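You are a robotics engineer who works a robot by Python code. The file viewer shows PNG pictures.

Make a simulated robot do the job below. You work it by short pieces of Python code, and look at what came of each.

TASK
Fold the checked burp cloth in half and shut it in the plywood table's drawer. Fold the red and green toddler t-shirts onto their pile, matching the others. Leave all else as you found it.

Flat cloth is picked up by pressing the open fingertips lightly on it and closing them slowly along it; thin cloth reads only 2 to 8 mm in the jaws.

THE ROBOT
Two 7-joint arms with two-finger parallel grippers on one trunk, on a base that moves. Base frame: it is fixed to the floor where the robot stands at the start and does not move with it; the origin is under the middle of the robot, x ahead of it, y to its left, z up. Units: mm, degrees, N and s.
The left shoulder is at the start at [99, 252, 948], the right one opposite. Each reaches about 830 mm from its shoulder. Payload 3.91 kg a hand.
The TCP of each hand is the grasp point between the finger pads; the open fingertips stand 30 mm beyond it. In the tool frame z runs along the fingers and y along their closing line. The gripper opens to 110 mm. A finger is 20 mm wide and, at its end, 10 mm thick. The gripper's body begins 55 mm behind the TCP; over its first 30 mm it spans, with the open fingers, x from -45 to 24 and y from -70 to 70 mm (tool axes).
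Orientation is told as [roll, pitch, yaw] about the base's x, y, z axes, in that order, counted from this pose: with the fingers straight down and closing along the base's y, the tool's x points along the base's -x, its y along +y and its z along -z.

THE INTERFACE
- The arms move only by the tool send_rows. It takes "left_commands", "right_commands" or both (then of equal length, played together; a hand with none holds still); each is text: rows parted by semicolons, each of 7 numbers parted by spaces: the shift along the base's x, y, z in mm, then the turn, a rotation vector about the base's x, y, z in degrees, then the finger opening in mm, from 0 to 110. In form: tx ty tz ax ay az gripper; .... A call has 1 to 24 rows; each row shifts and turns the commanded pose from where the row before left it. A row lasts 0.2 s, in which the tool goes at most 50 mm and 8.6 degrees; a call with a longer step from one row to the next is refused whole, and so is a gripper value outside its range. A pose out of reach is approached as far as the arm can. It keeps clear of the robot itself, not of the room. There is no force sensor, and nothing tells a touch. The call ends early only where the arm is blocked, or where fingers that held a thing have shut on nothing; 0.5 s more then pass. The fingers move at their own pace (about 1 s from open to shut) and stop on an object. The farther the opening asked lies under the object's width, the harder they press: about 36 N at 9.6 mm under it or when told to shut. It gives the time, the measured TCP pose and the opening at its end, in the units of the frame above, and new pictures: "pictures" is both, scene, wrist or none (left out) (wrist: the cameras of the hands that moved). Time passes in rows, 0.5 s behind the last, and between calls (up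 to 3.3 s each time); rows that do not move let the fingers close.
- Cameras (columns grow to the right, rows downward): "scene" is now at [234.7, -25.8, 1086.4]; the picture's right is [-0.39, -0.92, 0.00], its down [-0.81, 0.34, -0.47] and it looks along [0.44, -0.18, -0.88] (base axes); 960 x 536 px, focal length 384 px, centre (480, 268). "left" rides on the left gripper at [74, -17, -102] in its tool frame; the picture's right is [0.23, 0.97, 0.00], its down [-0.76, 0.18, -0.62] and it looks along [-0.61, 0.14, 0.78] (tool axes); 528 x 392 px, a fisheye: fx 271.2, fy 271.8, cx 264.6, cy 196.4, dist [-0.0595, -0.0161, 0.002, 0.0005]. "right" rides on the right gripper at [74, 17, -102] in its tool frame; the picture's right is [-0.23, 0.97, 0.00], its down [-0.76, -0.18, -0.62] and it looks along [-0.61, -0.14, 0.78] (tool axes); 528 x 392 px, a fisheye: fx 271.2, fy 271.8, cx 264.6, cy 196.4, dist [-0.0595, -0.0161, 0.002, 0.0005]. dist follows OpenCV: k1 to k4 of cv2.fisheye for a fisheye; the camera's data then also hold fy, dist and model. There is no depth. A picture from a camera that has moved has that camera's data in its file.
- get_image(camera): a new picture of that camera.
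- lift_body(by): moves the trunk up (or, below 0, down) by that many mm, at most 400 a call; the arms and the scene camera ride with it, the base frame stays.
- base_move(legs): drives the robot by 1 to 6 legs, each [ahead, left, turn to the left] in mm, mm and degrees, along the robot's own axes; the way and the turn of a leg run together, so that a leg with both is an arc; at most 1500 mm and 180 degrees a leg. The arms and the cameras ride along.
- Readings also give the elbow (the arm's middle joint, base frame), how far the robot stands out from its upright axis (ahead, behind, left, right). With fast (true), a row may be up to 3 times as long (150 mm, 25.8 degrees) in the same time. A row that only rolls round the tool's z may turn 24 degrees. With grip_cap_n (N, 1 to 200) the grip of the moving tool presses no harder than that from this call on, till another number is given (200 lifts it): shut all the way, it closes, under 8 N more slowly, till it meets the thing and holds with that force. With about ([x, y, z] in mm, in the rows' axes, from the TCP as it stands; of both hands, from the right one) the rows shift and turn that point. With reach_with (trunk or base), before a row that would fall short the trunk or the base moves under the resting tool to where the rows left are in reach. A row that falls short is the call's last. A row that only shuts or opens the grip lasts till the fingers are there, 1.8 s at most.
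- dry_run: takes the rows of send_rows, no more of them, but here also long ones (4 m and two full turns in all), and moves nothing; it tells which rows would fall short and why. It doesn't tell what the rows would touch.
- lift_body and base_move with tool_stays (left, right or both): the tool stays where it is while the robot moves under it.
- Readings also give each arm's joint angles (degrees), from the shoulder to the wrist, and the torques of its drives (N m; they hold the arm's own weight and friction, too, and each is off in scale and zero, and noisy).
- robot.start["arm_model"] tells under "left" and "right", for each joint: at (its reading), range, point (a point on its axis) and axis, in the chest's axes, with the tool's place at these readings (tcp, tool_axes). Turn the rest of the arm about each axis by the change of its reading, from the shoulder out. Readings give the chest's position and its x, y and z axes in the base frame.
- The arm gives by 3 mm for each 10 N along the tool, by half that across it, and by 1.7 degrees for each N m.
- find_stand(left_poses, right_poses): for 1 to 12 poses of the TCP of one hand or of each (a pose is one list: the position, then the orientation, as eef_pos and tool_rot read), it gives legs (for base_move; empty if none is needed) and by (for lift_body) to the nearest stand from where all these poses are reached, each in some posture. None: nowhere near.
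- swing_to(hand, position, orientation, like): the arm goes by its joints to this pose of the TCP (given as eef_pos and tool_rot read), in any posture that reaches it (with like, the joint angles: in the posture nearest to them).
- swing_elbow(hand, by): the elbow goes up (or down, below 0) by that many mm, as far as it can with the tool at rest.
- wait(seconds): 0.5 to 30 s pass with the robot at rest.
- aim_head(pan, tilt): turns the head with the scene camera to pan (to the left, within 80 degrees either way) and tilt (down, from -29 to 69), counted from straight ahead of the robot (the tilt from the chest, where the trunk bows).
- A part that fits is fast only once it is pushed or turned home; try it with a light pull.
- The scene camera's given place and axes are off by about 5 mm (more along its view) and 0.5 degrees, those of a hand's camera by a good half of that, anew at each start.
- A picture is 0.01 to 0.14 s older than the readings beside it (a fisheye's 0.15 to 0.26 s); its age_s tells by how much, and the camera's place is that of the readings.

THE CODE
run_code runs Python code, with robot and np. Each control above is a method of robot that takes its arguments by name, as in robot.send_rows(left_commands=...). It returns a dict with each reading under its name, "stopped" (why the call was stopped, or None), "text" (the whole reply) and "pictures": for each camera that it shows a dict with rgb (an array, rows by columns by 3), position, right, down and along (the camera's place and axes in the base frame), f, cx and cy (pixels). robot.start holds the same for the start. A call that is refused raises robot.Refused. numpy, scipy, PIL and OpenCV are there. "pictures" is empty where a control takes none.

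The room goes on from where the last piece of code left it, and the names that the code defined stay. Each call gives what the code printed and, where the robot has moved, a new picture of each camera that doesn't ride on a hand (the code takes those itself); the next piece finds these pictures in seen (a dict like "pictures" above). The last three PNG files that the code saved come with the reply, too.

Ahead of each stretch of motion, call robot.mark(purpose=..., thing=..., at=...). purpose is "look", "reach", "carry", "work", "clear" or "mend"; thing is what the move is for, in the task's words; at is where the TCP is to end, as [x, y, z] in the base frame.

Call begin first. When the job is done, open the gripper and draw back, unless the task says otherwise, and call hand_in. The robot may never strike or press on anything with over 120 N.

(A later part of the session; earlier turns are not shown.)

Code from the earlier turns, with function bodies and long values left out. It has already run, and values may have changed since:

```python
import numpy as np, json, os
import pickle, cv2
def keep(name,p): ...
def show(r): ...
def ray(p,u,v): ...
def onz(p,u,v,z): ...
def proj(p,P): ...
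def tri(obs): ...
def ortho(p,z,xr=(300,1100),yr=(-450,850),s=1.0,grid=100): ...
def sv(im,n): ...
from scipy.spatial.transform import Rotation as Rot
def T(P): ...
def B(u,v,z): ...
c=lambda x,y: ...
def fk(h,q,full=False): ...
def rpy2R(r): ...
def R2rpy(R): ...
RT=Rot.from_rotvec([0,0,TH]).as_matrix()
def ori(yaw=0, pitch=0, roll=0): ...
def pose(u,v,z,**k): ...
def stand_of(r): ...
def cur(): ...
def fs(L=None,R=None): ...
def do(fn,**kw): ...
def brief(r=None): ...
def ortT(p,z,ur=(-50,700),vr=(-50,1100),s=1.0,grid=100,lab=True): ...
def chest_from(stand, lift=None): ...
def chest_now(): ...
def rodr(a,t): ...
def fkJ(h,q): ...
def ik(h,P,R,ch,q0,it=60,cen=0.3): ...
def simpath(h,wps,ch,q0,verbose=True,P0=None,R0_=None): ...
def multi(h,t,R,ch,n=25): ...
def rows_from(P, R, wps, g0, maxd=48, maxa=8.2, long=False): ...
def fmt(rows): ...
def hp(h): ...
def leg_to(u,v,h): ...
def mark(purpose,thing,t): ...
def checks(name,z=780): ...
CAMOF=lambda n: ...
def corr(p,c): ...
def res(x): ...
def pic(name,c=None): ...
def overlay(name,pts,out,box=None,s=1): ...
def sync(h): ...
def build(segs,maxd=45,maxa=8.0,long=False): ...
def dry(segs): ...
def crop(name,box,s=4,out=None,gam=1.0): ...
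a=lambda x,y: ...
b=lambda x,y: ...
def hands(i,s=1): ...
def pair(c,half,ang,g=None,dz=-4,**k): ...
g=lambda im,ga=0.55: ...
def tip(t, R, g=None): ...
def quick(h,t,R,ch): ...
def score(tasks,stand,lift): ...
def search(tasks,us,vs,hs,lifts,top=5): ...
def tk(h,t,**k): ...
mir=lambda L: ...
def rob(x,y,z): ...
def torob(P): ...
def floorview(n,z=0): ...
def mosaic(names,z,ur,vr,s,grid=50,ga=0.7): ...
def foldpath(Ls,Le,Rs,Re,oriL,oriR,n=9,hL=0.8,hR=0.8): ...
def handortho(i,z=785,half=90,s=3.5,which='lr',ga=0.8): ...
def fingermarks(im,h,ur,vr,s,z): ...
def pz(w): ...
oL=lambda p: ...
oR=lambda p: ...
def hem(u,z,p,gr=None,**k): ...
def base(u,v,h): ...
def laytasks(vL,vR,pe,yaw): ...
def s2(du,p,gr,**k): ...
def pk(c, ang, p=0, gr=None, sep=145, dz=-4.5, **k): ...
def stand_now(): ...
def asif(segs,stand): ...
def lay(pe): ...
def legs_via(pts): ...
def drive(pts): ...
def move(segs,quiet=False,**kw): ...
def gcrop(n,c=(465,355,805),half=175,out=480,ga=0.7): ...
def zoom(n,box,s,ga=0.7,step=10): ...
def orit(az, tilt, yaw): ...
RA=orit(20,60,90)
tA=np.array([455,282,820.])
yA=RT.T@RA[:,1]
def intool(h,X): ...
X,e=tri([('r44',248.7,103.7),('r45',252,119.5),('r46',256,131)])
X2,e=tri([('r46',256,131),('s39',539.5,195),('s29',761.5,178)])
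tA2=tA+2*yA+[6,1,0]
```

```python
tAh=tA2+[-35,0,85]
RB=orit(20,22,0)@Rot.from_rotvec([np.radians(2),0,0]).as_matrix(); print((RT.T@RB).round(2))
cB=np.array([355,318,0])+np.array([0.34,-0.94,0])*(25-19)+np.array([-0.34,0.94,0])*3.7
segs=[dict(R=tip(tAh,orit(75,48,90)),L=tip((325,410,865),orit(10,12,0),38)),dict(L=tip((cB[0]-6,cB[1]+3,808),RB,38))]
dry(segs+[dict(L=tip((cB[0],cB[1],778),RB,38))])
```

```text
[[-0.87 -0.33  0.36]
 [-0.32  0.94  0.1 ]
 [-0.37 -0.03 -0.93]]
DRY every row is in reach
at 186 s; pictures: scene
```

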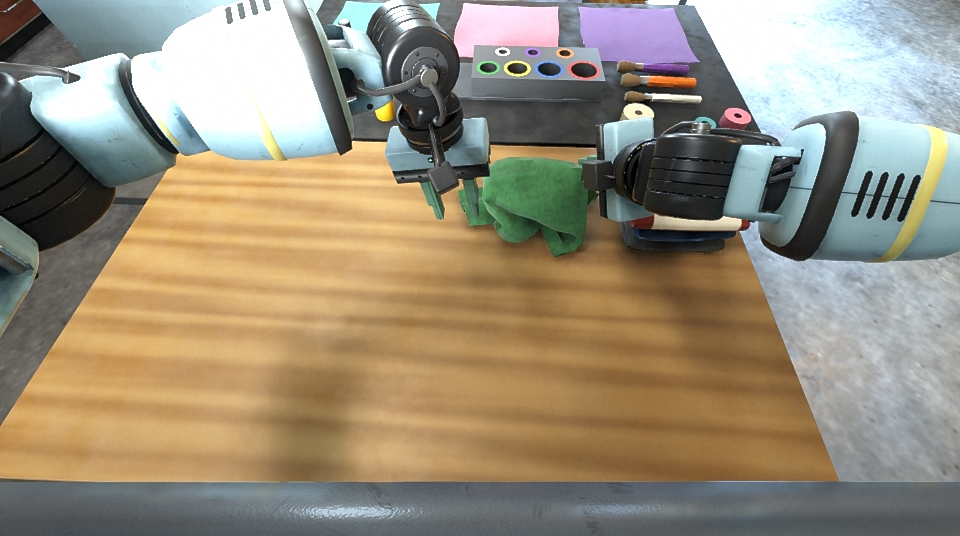

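```python
mark('reach',"the green t-shirt (second hem corner)",(350,314,810))
move(segs)
pic('s48');pic('l48');pic('r48'); hands(48,1.4); handortho(48,which='l',ga=0.6,s=5)
```

```text
left T [338.4 316.4 836.7] dev [-0.5  0.4  0.9] ang 0.1 g 37.2 q [ 107.  -12. -103.   67. -116.   78.  -77.] tau [16.59, -1.89, 7.66, -0.85, -0.22, 0.11, -0.13]
right T [419.8 261.5 923.7] dev [0.5 0.4 0.4] ang 0.1 g 3.0 q [ 108.   46.  -94.   84.  123.  -44. -144.] tau [17.83, 1.3, 9.28, 0.87, 0.4, 0.39, -0.06]
t 188.7 rows 11
at 189 s; pictures: scene, hands.png, ho.png
```

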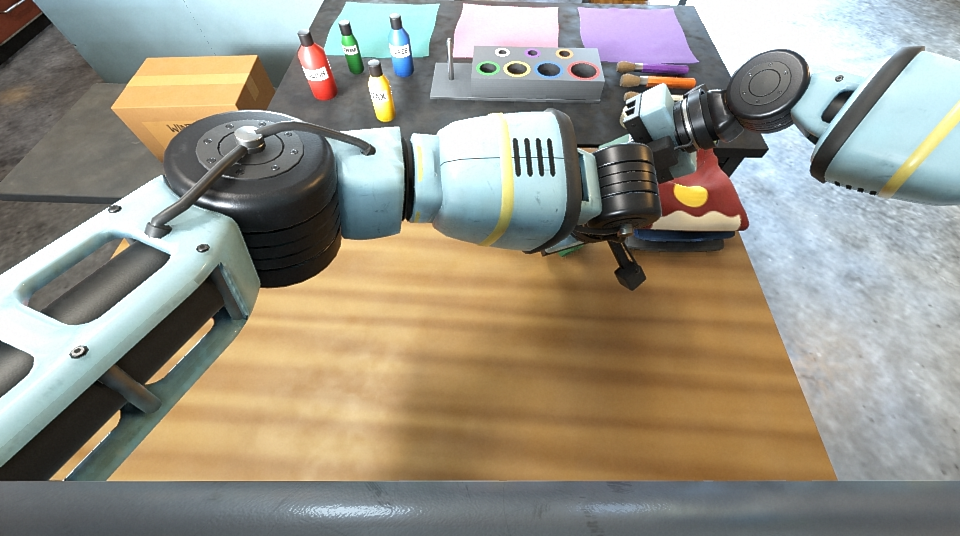

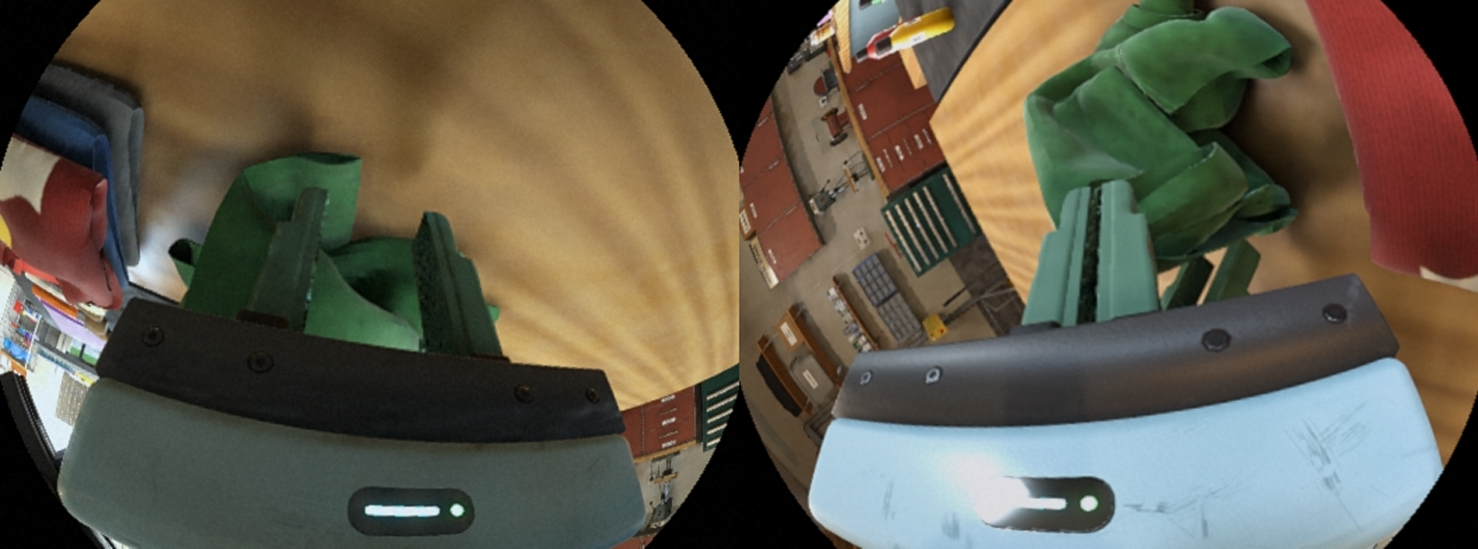

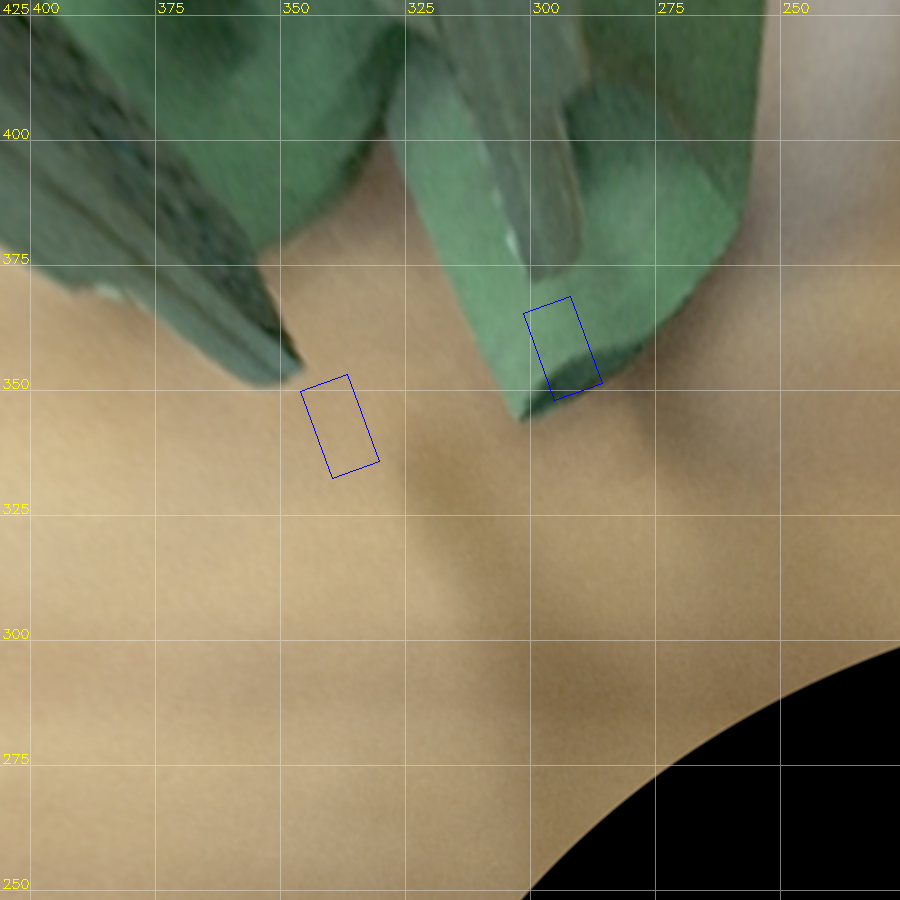

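```python
move([dict(L=tip((358,310,797),RB)),dict(L=tip((360.5,310.5,779.5),RB),n=2)])
pic('l49'); sv(zoom('l49',(120,60,400,260),4,0.6),'c1.png')
```

```text
left T [348.7 308.1 810.7] dev [-0.9  0.5  3.4] ang 0.5 g 37.2 q [ 104.  -15. -105.   59. -117.   74.  -80.] tau [13.07, -1.28, 5.29, -0.29, 0.46, 0.11, -0.09]
t 189.7 rows 3
at 190 s; pictures: scene, c1.png
```

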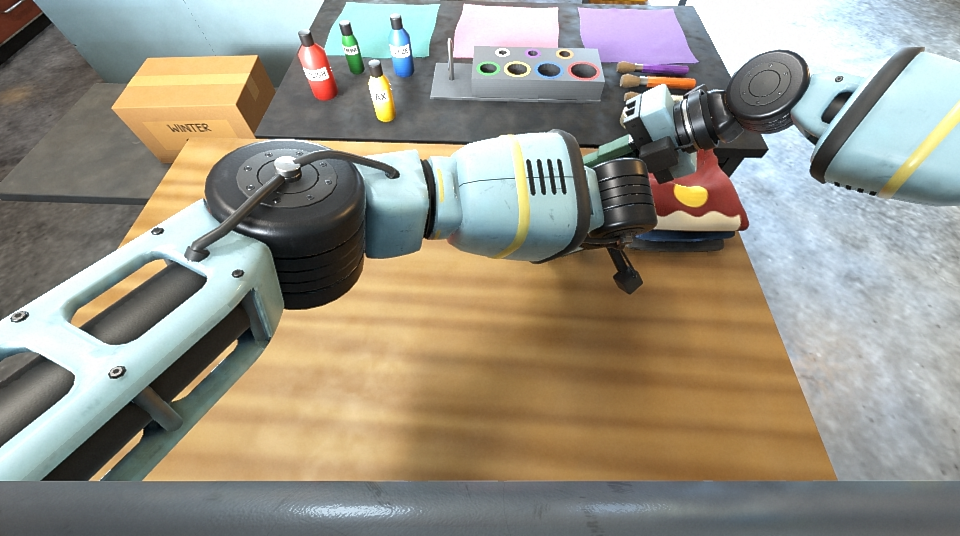

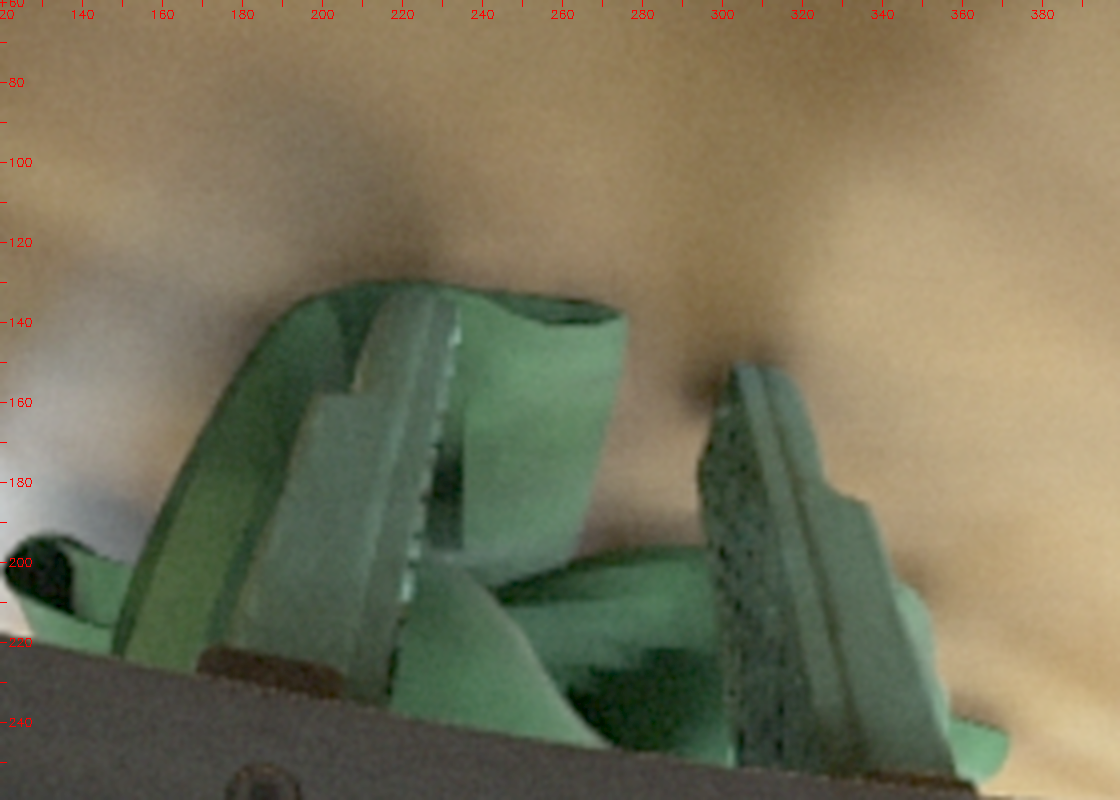

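```python
move([dict(L=tip((363.5,301,779.5),RB,0),n=6),dict(L=(None,None,0))])
pic('l50'); sv(zoom('l50',(120,60,400,260),4,0.6),'c1.png')
```

```text
left T [352.1 298.6 811.7] dev [-0.5  0.5  4.4] ang 0.3 g 3.0 q [ 103.  -17. -103.   55. -118.   75.  -82.] tau [12.43, -1.86, 5.52, 0.11, 0.28, -0.46, -0.1]
t 191.7 rows 7
at 192 s; pictures: scene, c1.png
```

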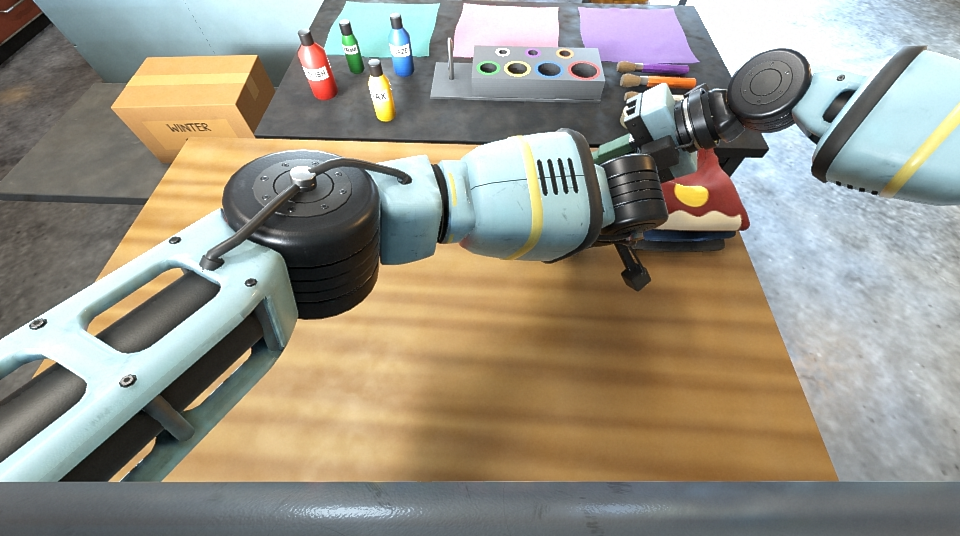

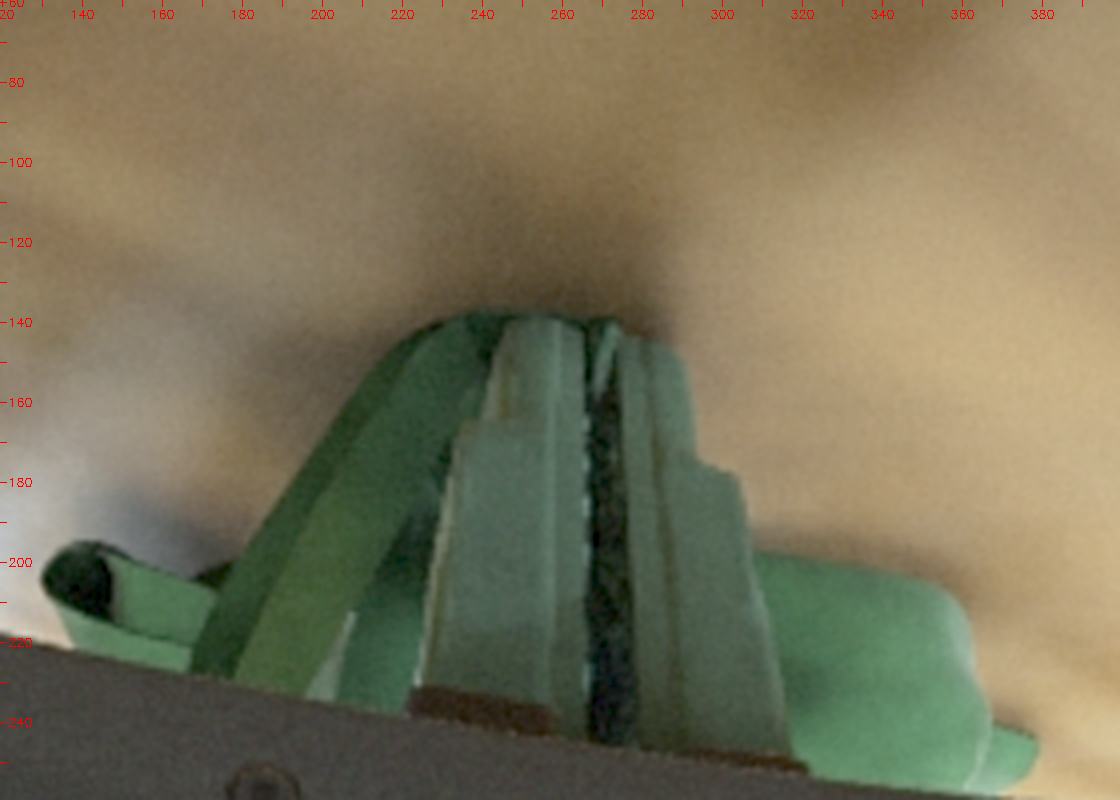

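```python
mark('work',"the green t-shirt (spread it out)",(330,330,1300))
segs=[dict(L=tip((350,330,830),orit(18,22,0)),R=tip((420,286,925),orit(62,46,90))),
      dict(L=tip((350,450,960),orit(8,25,0)),R=tip((395,310,1000),orit(30,40,90))),
      dict(L=tip((360,535,1130),orit(0,42,0)),R=tip((370,325,1135),orit(8,45,90))),
      dict(L=tip((365,545,1285),orit(0,60,0)),R=tip((365,320,1290),orit(0,60,90)))]
dry(segs)
```

```text
DRY right hand would fall short: row 4 (row 4: the arm would meet the robot's body; short by 8.0 mm and 1.0 degrees; the last pose is in reach with the trunk moved by 50.0 mm; with reach_with the robot looks for a place from which the rows are in reach)
at 192 s; pictures: scene
```

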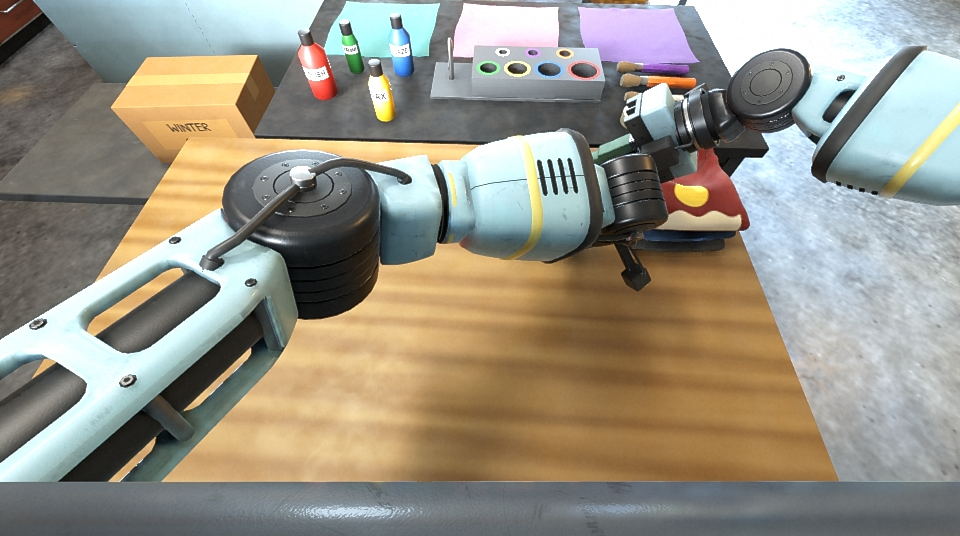

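```python
segs[2]=dict(L=tip((385,535,1130),orit(0,42,0)),R=tip((395,325,1135),orit(8,45,90)))
segs[3]=dict(L=tip((420,545,1280),orit(0,58,0)),R=tip((420,320,1285),orit(0,58,90)))
dry(segs)
move([dict(s_,d=36) for s_ in segs])
r=do('aim_head',pan=0,tilt=32)
pic('s51');pic('l51');pic('r51'); hands(51,1.4)
```

```text
DRY every row is in reach
left T [ 394.   543.7 1297. ] dev [-0.6 -1.3  1.1] ang 0.8 g 3.0 q [ 145.   29.  -83.   98. -115.   84. -114.] tau [15.88, 3.93, 7.38, -5.96, -1.32, 1.02, -0.15]
right T [ 393.7  323.3 1300.4] dev [-0.8  3.3 -0.5] ang 0.7 g 3.0 q [153.  29. -92.  98.  70. -82. -18.] tau [16.14, 3.39, 6.4, -4.86, -1.39, -1.1, 0.06]
t 196.4 rows 18
at 198 s; pictures: scene, hands.png
```

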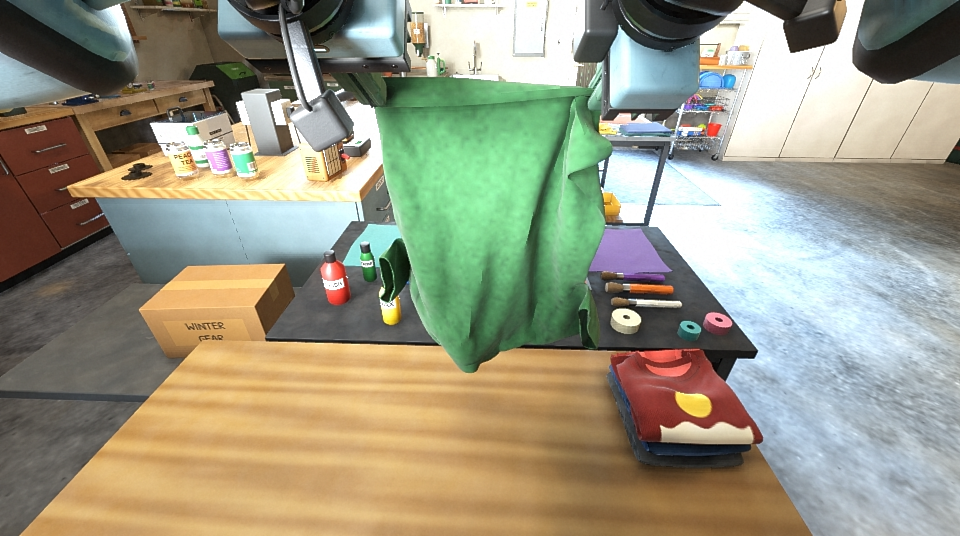

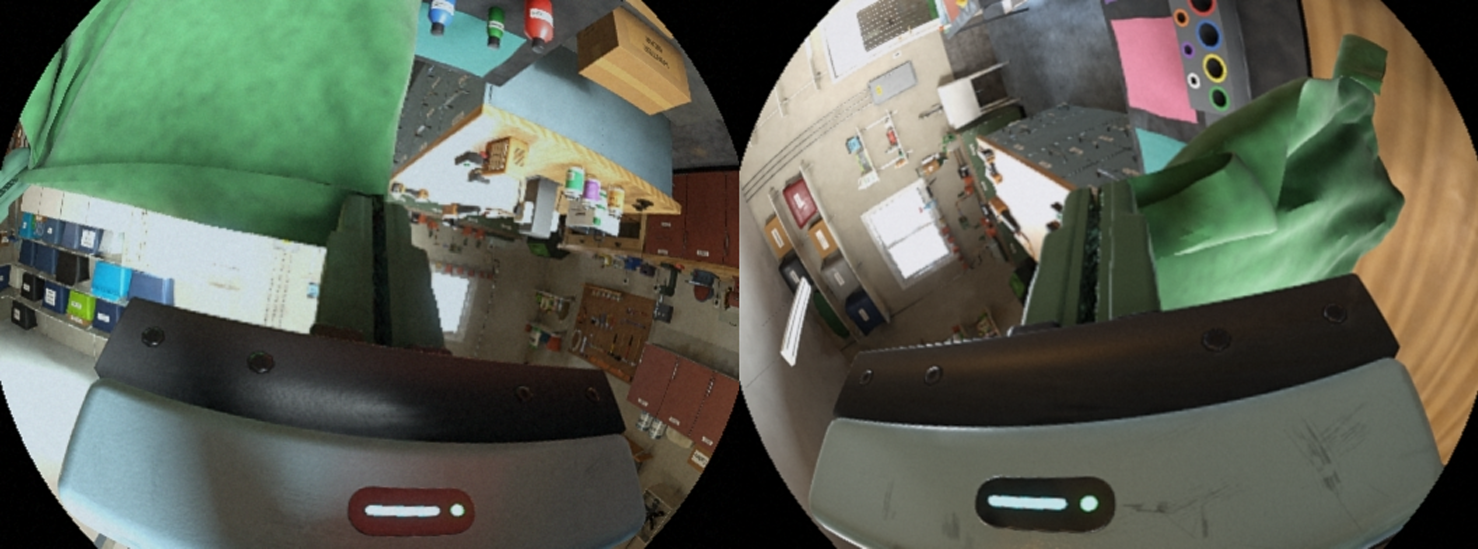

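```python
sv(zoom('s51',(340,50,650,390),3,0.9,20),'c1.png'); sv(zoom('r51',(260,0,500,240),4,0.7,20),'c2.png'); sv(zoom('l51',(0,0,320,200),4,0.8,20),'c3.png')
```

```text
at 198 s; pictures: c1.png, c2.png, c3.png
```

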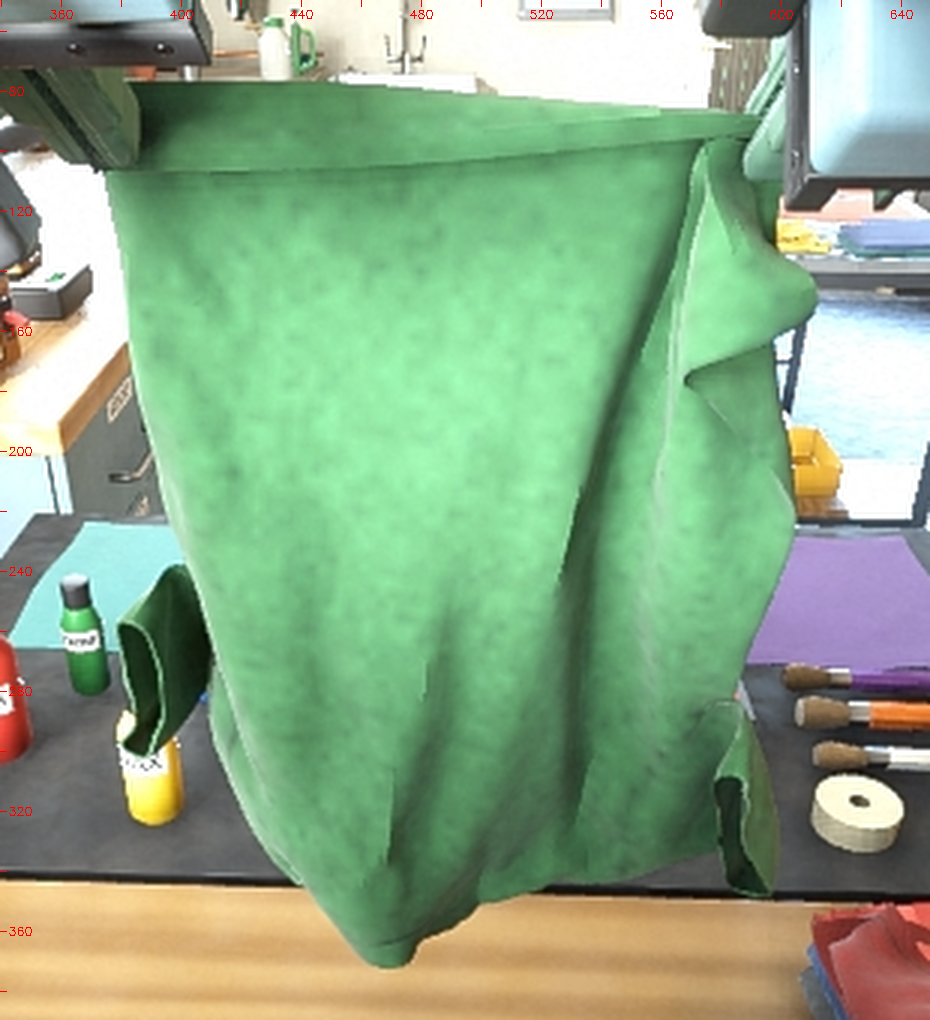

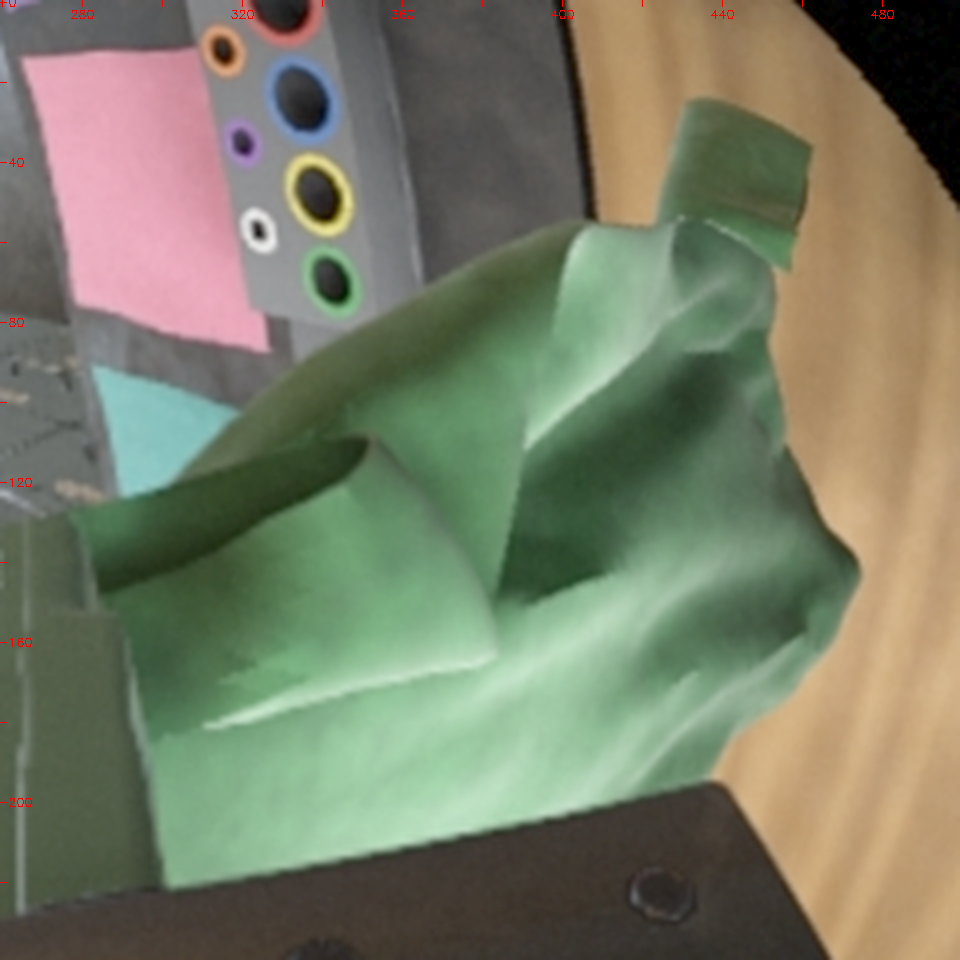

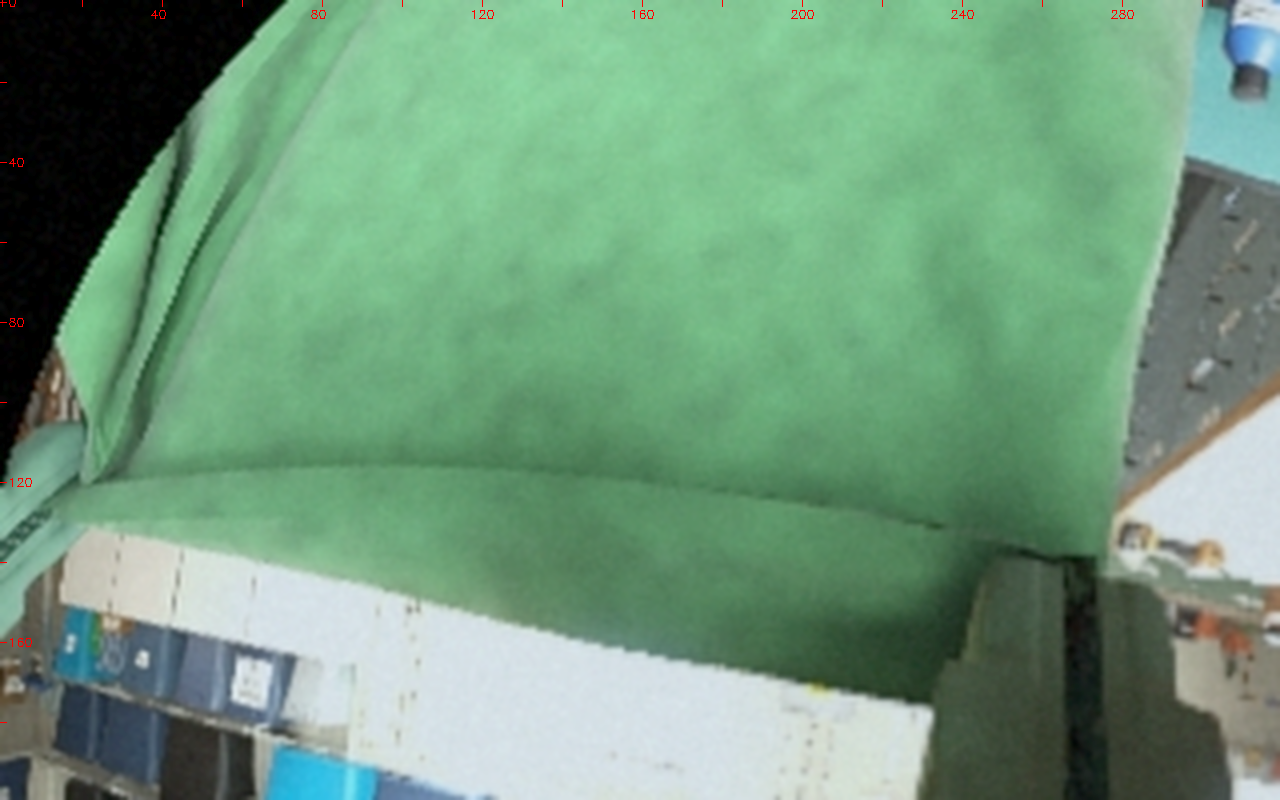

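```python
mark('work',"the green t-shirt (spread it out)",(95,530,830))
drive([(-205,600,0)])
def two(u,z,p,vL,vR,gr=None,yl=0,yr=90,**k): return dict(L=tip((u,vL,z-4.5),ori(yaw=yl,pitch=p),gr),R=tip((u,vR,z),ori(yaw=yr,pitch=p),gr),**k)
print(T(hp('left')[0]),T(hp('right')[0]))
segs=[two(475,1235,55,735,517),two(470,1185,52,735,517),two(420,1130,48,735,517),two(130,835,15,735,517,d=36),two(100,803,10,735,517,n=2)]
dry(segs)
```

```text
legs [[-7.9, 184.5, -1.8]] stopped None t 200.5 stand [-2.014e+02  5.998e+02  2.000e-01]
[ 386.13791451  709.33248267 1297.2       ] [ 379.65794014  489.17042888 1301.1       ]
DRY every row is in reach
at 201 s; pictures: scene
```

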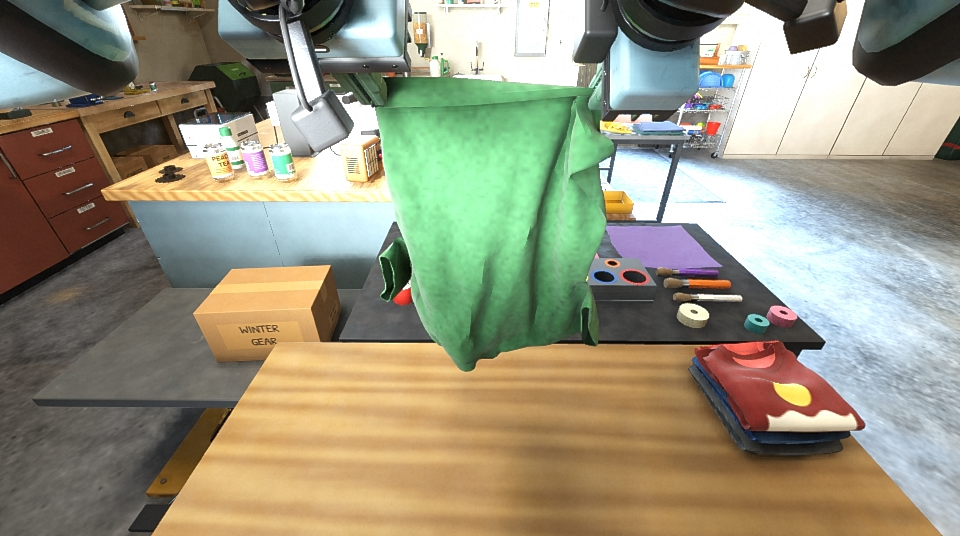

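```python
segs=[two(480,1235,55,732,520),two(478,1185,52,732,520),two(420,1130,48,732,520,d=36),two(130,835,15,732,520,d=38),two(100,803,10,732,520,n=2)]
move(segs)
r=do('aim_head',pan=0,tilt=56)
pic('s52');pic('l52');pic('r52'); hands(52,1.4); sv(mosaic(['s52'],790,(20,620),(330,900),1.7,50,0.7),'o1.png')
```

```text
left T [ 95.9 731.4 829.4] dev [ 1.1 -0.6  1.4] ang 0.5 g 2.9 q [ 102.   37. -108.  142. -128.   86.  -71.] tau [11.09, 2.81, 5.46, 2.1, 0.32, 0.81, -0.14]
right T [ 96.8 521.2 833.3] dev [2.  1.2 0.8] ang 0.6 g 3.0 q [ 111.   23. -113.  136.   58.  -81.   30.] tau [12.51, 1.45, 5.7, 2.52, 0.4, -0.68, -0.05]
t 206.8 rows 21
at 208 s; pictures: scene, hands.png, o1.png
```

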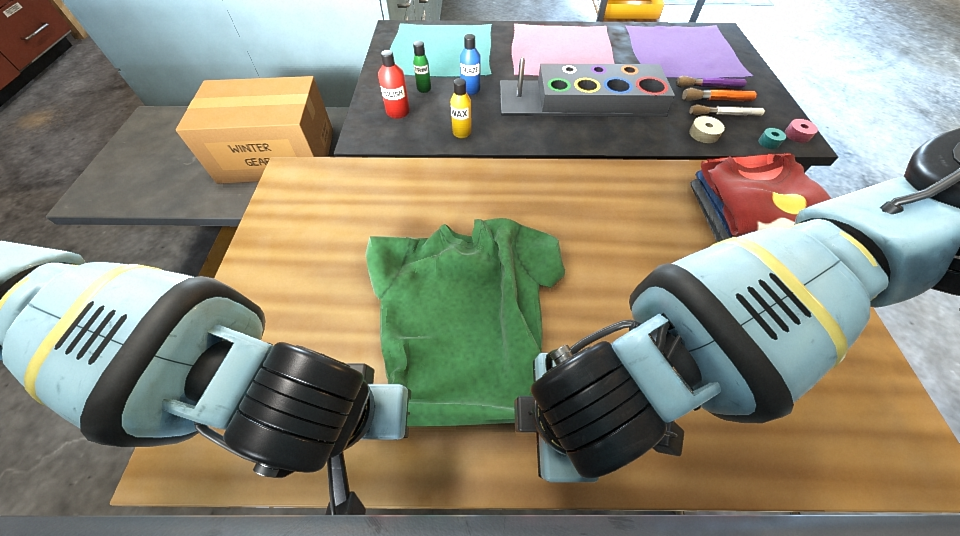

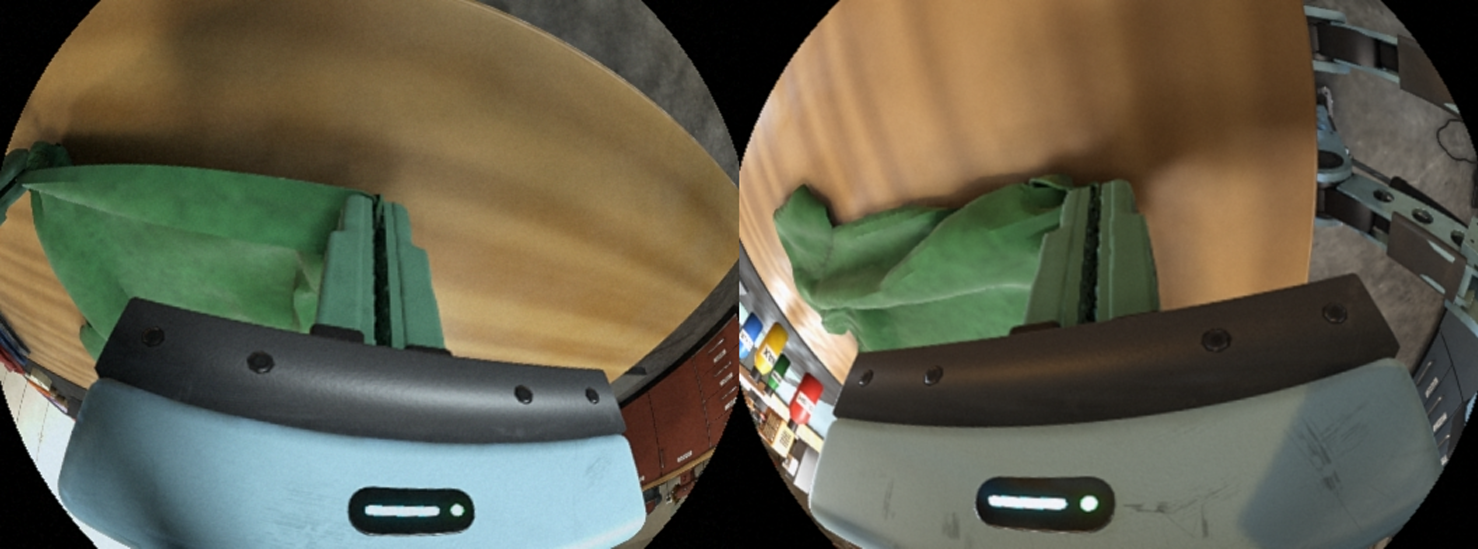

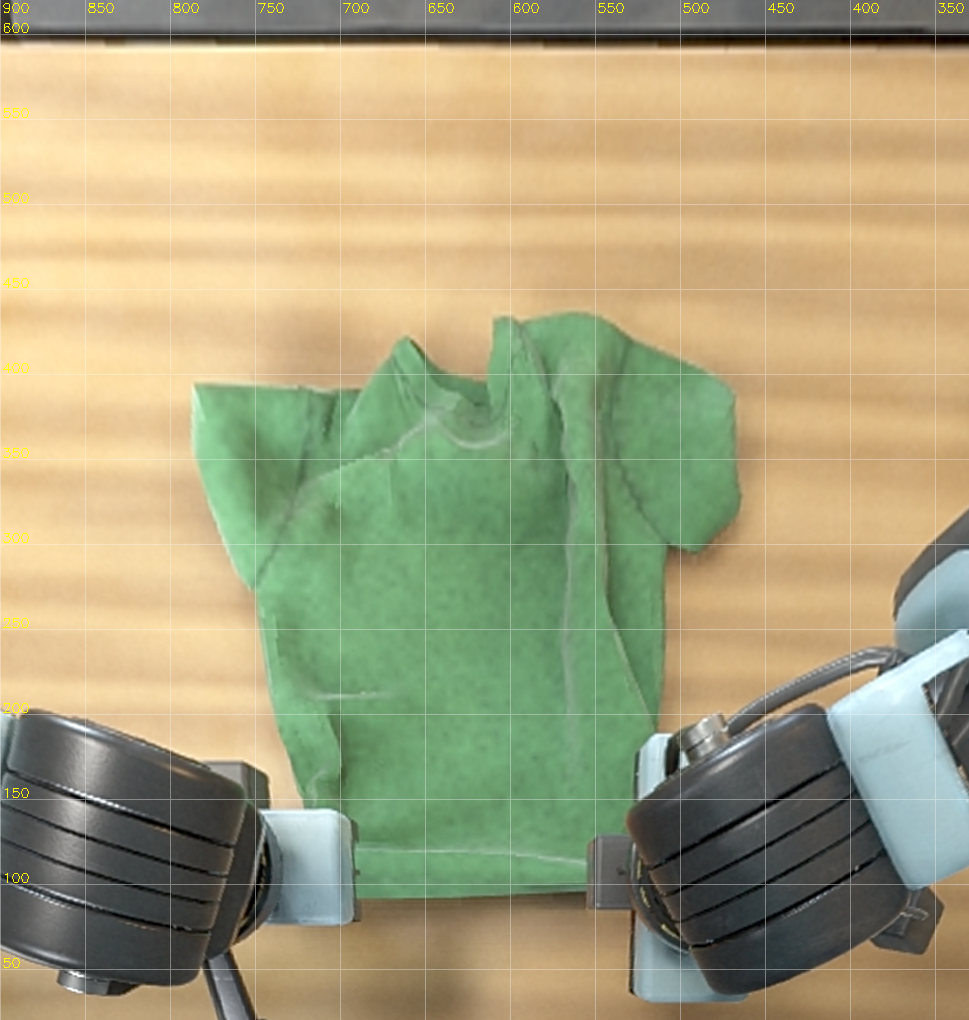

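```python
im=zoom('s52',(355,205,580,330),7,1.0,10); lab=cv2.cvtColor(im,cv2.COLOR_RGB2LAB); lab[...,0]=cv2.createCLAHE(3.0,(4,4)).apply(lab[...,0]); sv(cv2.cvtColor(lab,cv2.COLOR_LAB2RGB),'c1.png')
sv(zoom('r52',(10,100,260,260),6,0.7,20),'c2.png')
```

```text
at 208 s; pictures: c1.png, c2.png
```

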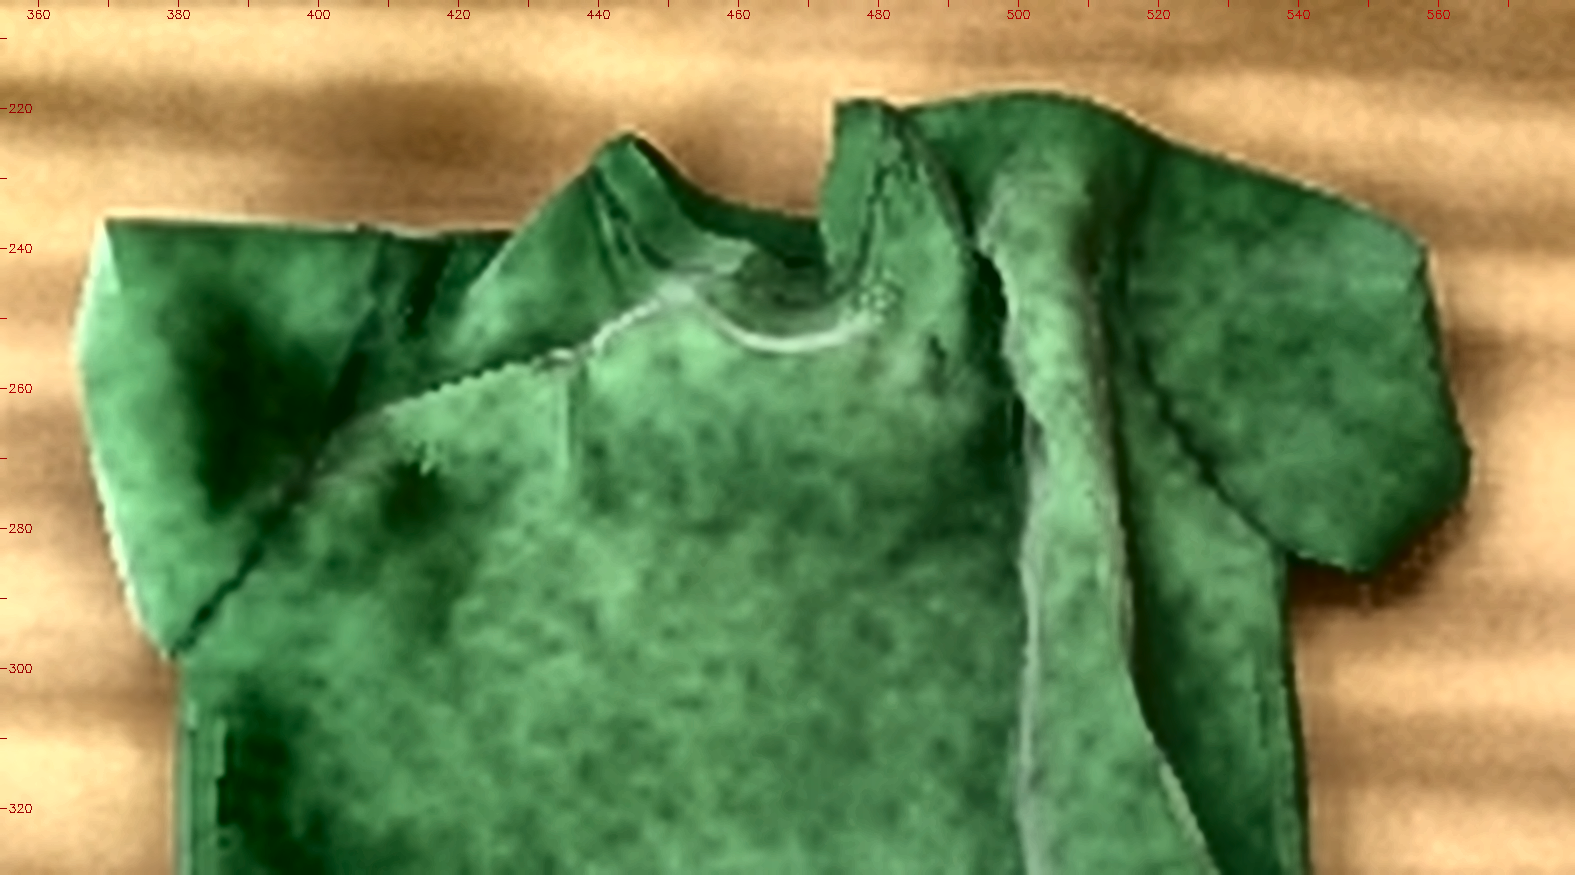

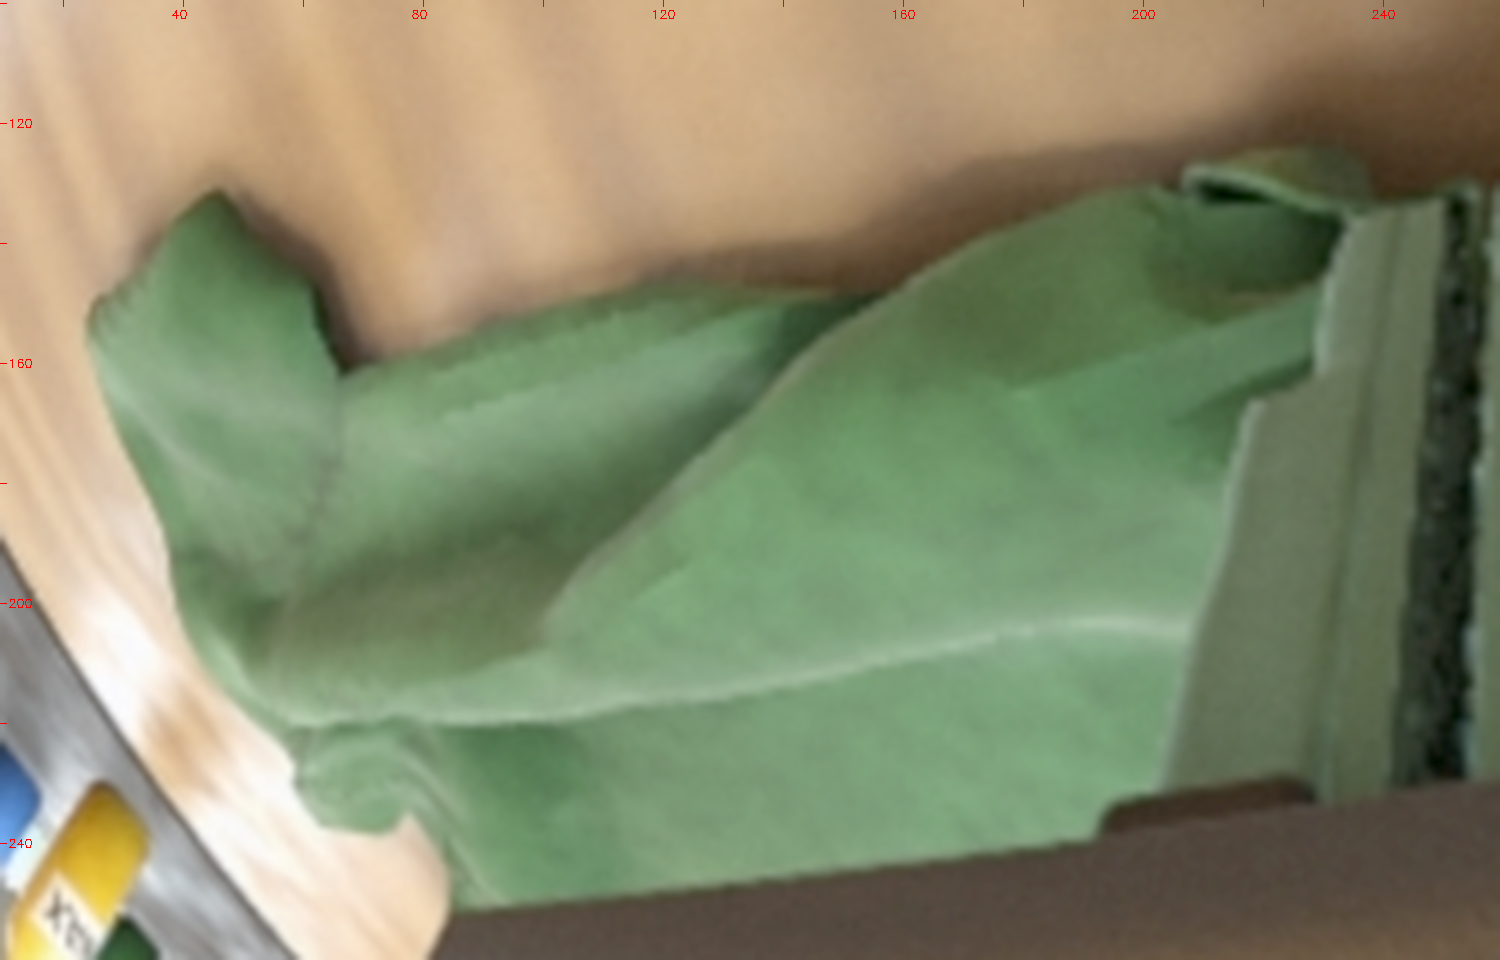

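```python
import inspect
print(cur())
print(stand_now())
```

```text
{'stopped': None, 'text': 'time_s: 208.1\nleft_eef_pos: [430.2, 394.9, 829.3]\nleft_tool_rot: [-0.2, -10.3, 14.6]\nleft_gripper_width: 2.9\nleft_joint angles: [102.5, 36.7, -108.1, 141.5, -127.5, 86.1, -70.9]\nleft_joint torques: [11.33, 2.29, 5.53, 1.95, 0.27, 0.96, -0.13]\nleft_elbow: [388.9, 691.1, 1067.0]\nright_eef_pos: [484.3, 191.7, 833.3]\nright_tool_rot: [-10.3, -0.4, 104.4]\nright_gripper_width: 3.0\nright_joint angles: [110.8, 23.0, -113.3, 136.5, 58.3, -81.2, 29.5]\nright_joint torques: [12.92, 1.12, 5.45, 2.76, 0.33, -0.78, 0.01]\nright_elbow: [629.1, -57.0, 1102.0]\ntrunk travel left (down, up): [-407.0, 108.0]\nrobot x, y, heading: [176.0, 192.3, 14.9]\nstands out: [450.0, 290.0, 500.0, 430.0]\nchest position: [216.5, 203.3, 1152.5]\nchest axes: [[0.8679, 0.2294, -0.4406], [-0.2555, 0.9668, 0.0], [0.4259, 0.1126, 0.8977]]\nhead pan, tilt: [0.0, 56.0]', 'time_s': 208.1, 'left_eef_pos': [430.2, 394.9, 829.3], 'left_tool_rot': [-0.2, -10.3, 14.6], 'left_gripper_width': 2.9, 'left_joint angles': [102.5, 36.7, -108.1, 141.5, -127.5, 86.1, -70.9], 'left_joint torques': [11.33, 2.29, 5.53, 1.95, 0.27, 0.96, -0.13], 'left_elbow': [388.9, 691.1, 1067.0], 'right_eef_pos': [484.3, 191.7, 833.3], 'right_tool_rot': [-10.3, -0.4, 104.4], 'right_gripper_width': 3.0, 'right_joint angles': [110.8, 23.0, -113.3, 136.5, 58.3, -81.2, 29.5], 'right_joint torques': [12.92, 1.12, 5.45, 2.76, 0.33, -0.78, 0.01], 'right_elbow': [629.1, -57.0, 1102.0], 'trunk travel left (down, up)': [-407.0, 108.0], 'robot x, y, heading': [176.0, 192.3, 14.9], 'stands out': [450.0, 290.0, 500.0, 430.0], 'chest position': [216.5, 203.3, 1152.5], 'chest axes': [[0.8679, 0.2294, -0.4406], [-0.2555, 0.9668, 0.0], [0.4259, 0.1126, 0.8977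]], 'head pan, tilt': [0.0, 56.0], 'pictures': {'scene': {'position': array([ 351.8,  238.9, 1302.5]), 'right': array([ 0.2555, -0.9668,  0.    ]), 'down': array([-0.8016, -0.2118, -0.5591]), 'along': array([ 0.5406,  0.1428, -0.8291]), 'f': 383.5, 'cx': 480.0, 'cy': 268.0, 'age_s': 0.099, 'rgb': array([[[ 83,  40,  27],
        [ 90,  45,  32],
        [ 91,  46,  33],
        ...,
        [150, 144, 132],
        [154, 148, 136],
        [167, 161, 148]],

       [[ 92,  47,  33],
        [ 93,  46,  33],
        [ 93,  48,  33],
        ...,
        [148, 144, 131],
        [149, 144, 132],
        [157, 152, 139]],

       [[ 88,  41,  30],
        [ 89,  43,  29],
        [ 90,  46,  31],
        ...,
        [145, 140, 129],
        [151, 145, 132],
        [160, 154, 141]],

       ...,

       [[ 96, 101, 104],
        [ 97, 101, 104],
        [ 99, 103, 105],
        ...,
        [ 98,  97,  96],
        [ 99,  99,  98],
        [ 97,  97,  97]],

       [[ 98, 102, 105],
        [ 98, 102, 105],
        [100, 104, 106],
        ...,
        [100,  99,  98],
        [100, 100,  98],
        [100, 100,  98]],

       [[ 98, 103, 105],
        [ 97, 102, 104],
        [ 97, 102, 104],
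        ...,
        [101,  99,  98],
        [101, 100, 100],
        [ 98, 100,  98]]], shape=(536, 960, 3), dtype=uint8)}}, 'arm_model': {'left': {'at': [146.18, 37.33, -89.58, 102.58, -74.0, 97.83, -113.3], 'range': [[-66.0, 170.0], [-23.0, 147.0], [-147.0, 147.0], [2.0, 144.0], [-164.0, 164.0], [-115.0, 115.0], [-172.0, 172.0]], 'point': [[20.0, 182.0, 0.0], [20.0, 252.0, 0.0], [64.2, 312.5, 66.0], [177.2, 429.9, 235.1], [214.7, 353.2, 292.3], [262.1, 163.5, 365.8], [296.4, 163.7, 322.9]], 'axis': [[0.0, -1.0, 0.0], [-0.8308, 0.0, 0.5566], [-0.4426, -0.6064, -0.6606], [0.8333, -0.0059, -0.5528], [-0.227, 0.9082, -0.3517], [0.7143, 0.4007, 0.5738], [-0.6249, -0.0038, 0.7807]], 'slides': [False, False, False, False, False, False, False], 'tcp': [380.8, 164.2, 217.5], 'tool_axes': [[-0.7806, -0.0057, -0.6249], [-0.0068, 1.0, -0.0006], [0.6249, 0.0038, -0.7807]]}, 'right': {'at': [11.2, 129.85, 36.43, 109.17, 123.55, -80.83, 38.3], 'range': [[-66.0, 170.0], [-23.0, 147.0], [-147.0, 147.0], [2.0, 144.0], [-164.0, 164.0], [-115.0, 115.0], [-172.0, 172.0]], 'point': [[20.0, -182.0, 0.0], [20.0, -252.0, 0.0], [7.6, -328.7, 62.8], [-0.4, -496.1, 227.3], [72.1, -454.0, 286.8], [218.8, -326.2, 362.8], [253.4, -326.2, 320.0]], 'axis': [[0.0, -1.0, 0.0], [-0.981, 0.0, -0.1942], [-0.1244, -0.7678, 0.6285], [-0.7026, 0.5155, 0.4906], [0.7027, 0.6116, 0.3636], [0.4821, -0.7851, 0.3888], [0.6286, 0.0008, -0.7777]], 'slides': [False, False, False, False, False, False, False], 'tcp': [338.3, -326.1, 215.0], 'tool_axes': [[-0.7777, 0.0006, -0.6286], [-0.0001, 1.0, 0.001], [0.6286, 0.0008, -0.7777]]}}, "right joints allow a turn about the tool's z of": [170.0, -220.0], "left joints allow a turn about the tool's z of": [130.0, -270.0], 'stopped in leg 1': "the robot was blocked (the scanner: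 something stands in the base's way); the commanded pose is now the measured one", 'stopped in leg 3': "the robot was blocked (the scanner: something stands in the base's way); the commanded pose is now the measured one", 'left hand out of reach, approached as far as the arm can': "row 7 (row 7: the arm would meet the robot's body; short by 8.0 mm and 0.0 degrees)", 'cut short': 'leg 2'}
(np.float64(-201.32783014449168), np.float64(600.0288283151991), np.float64(0.20000000000000107))
at 208 s; pictures: none, as the robot has not moved
```

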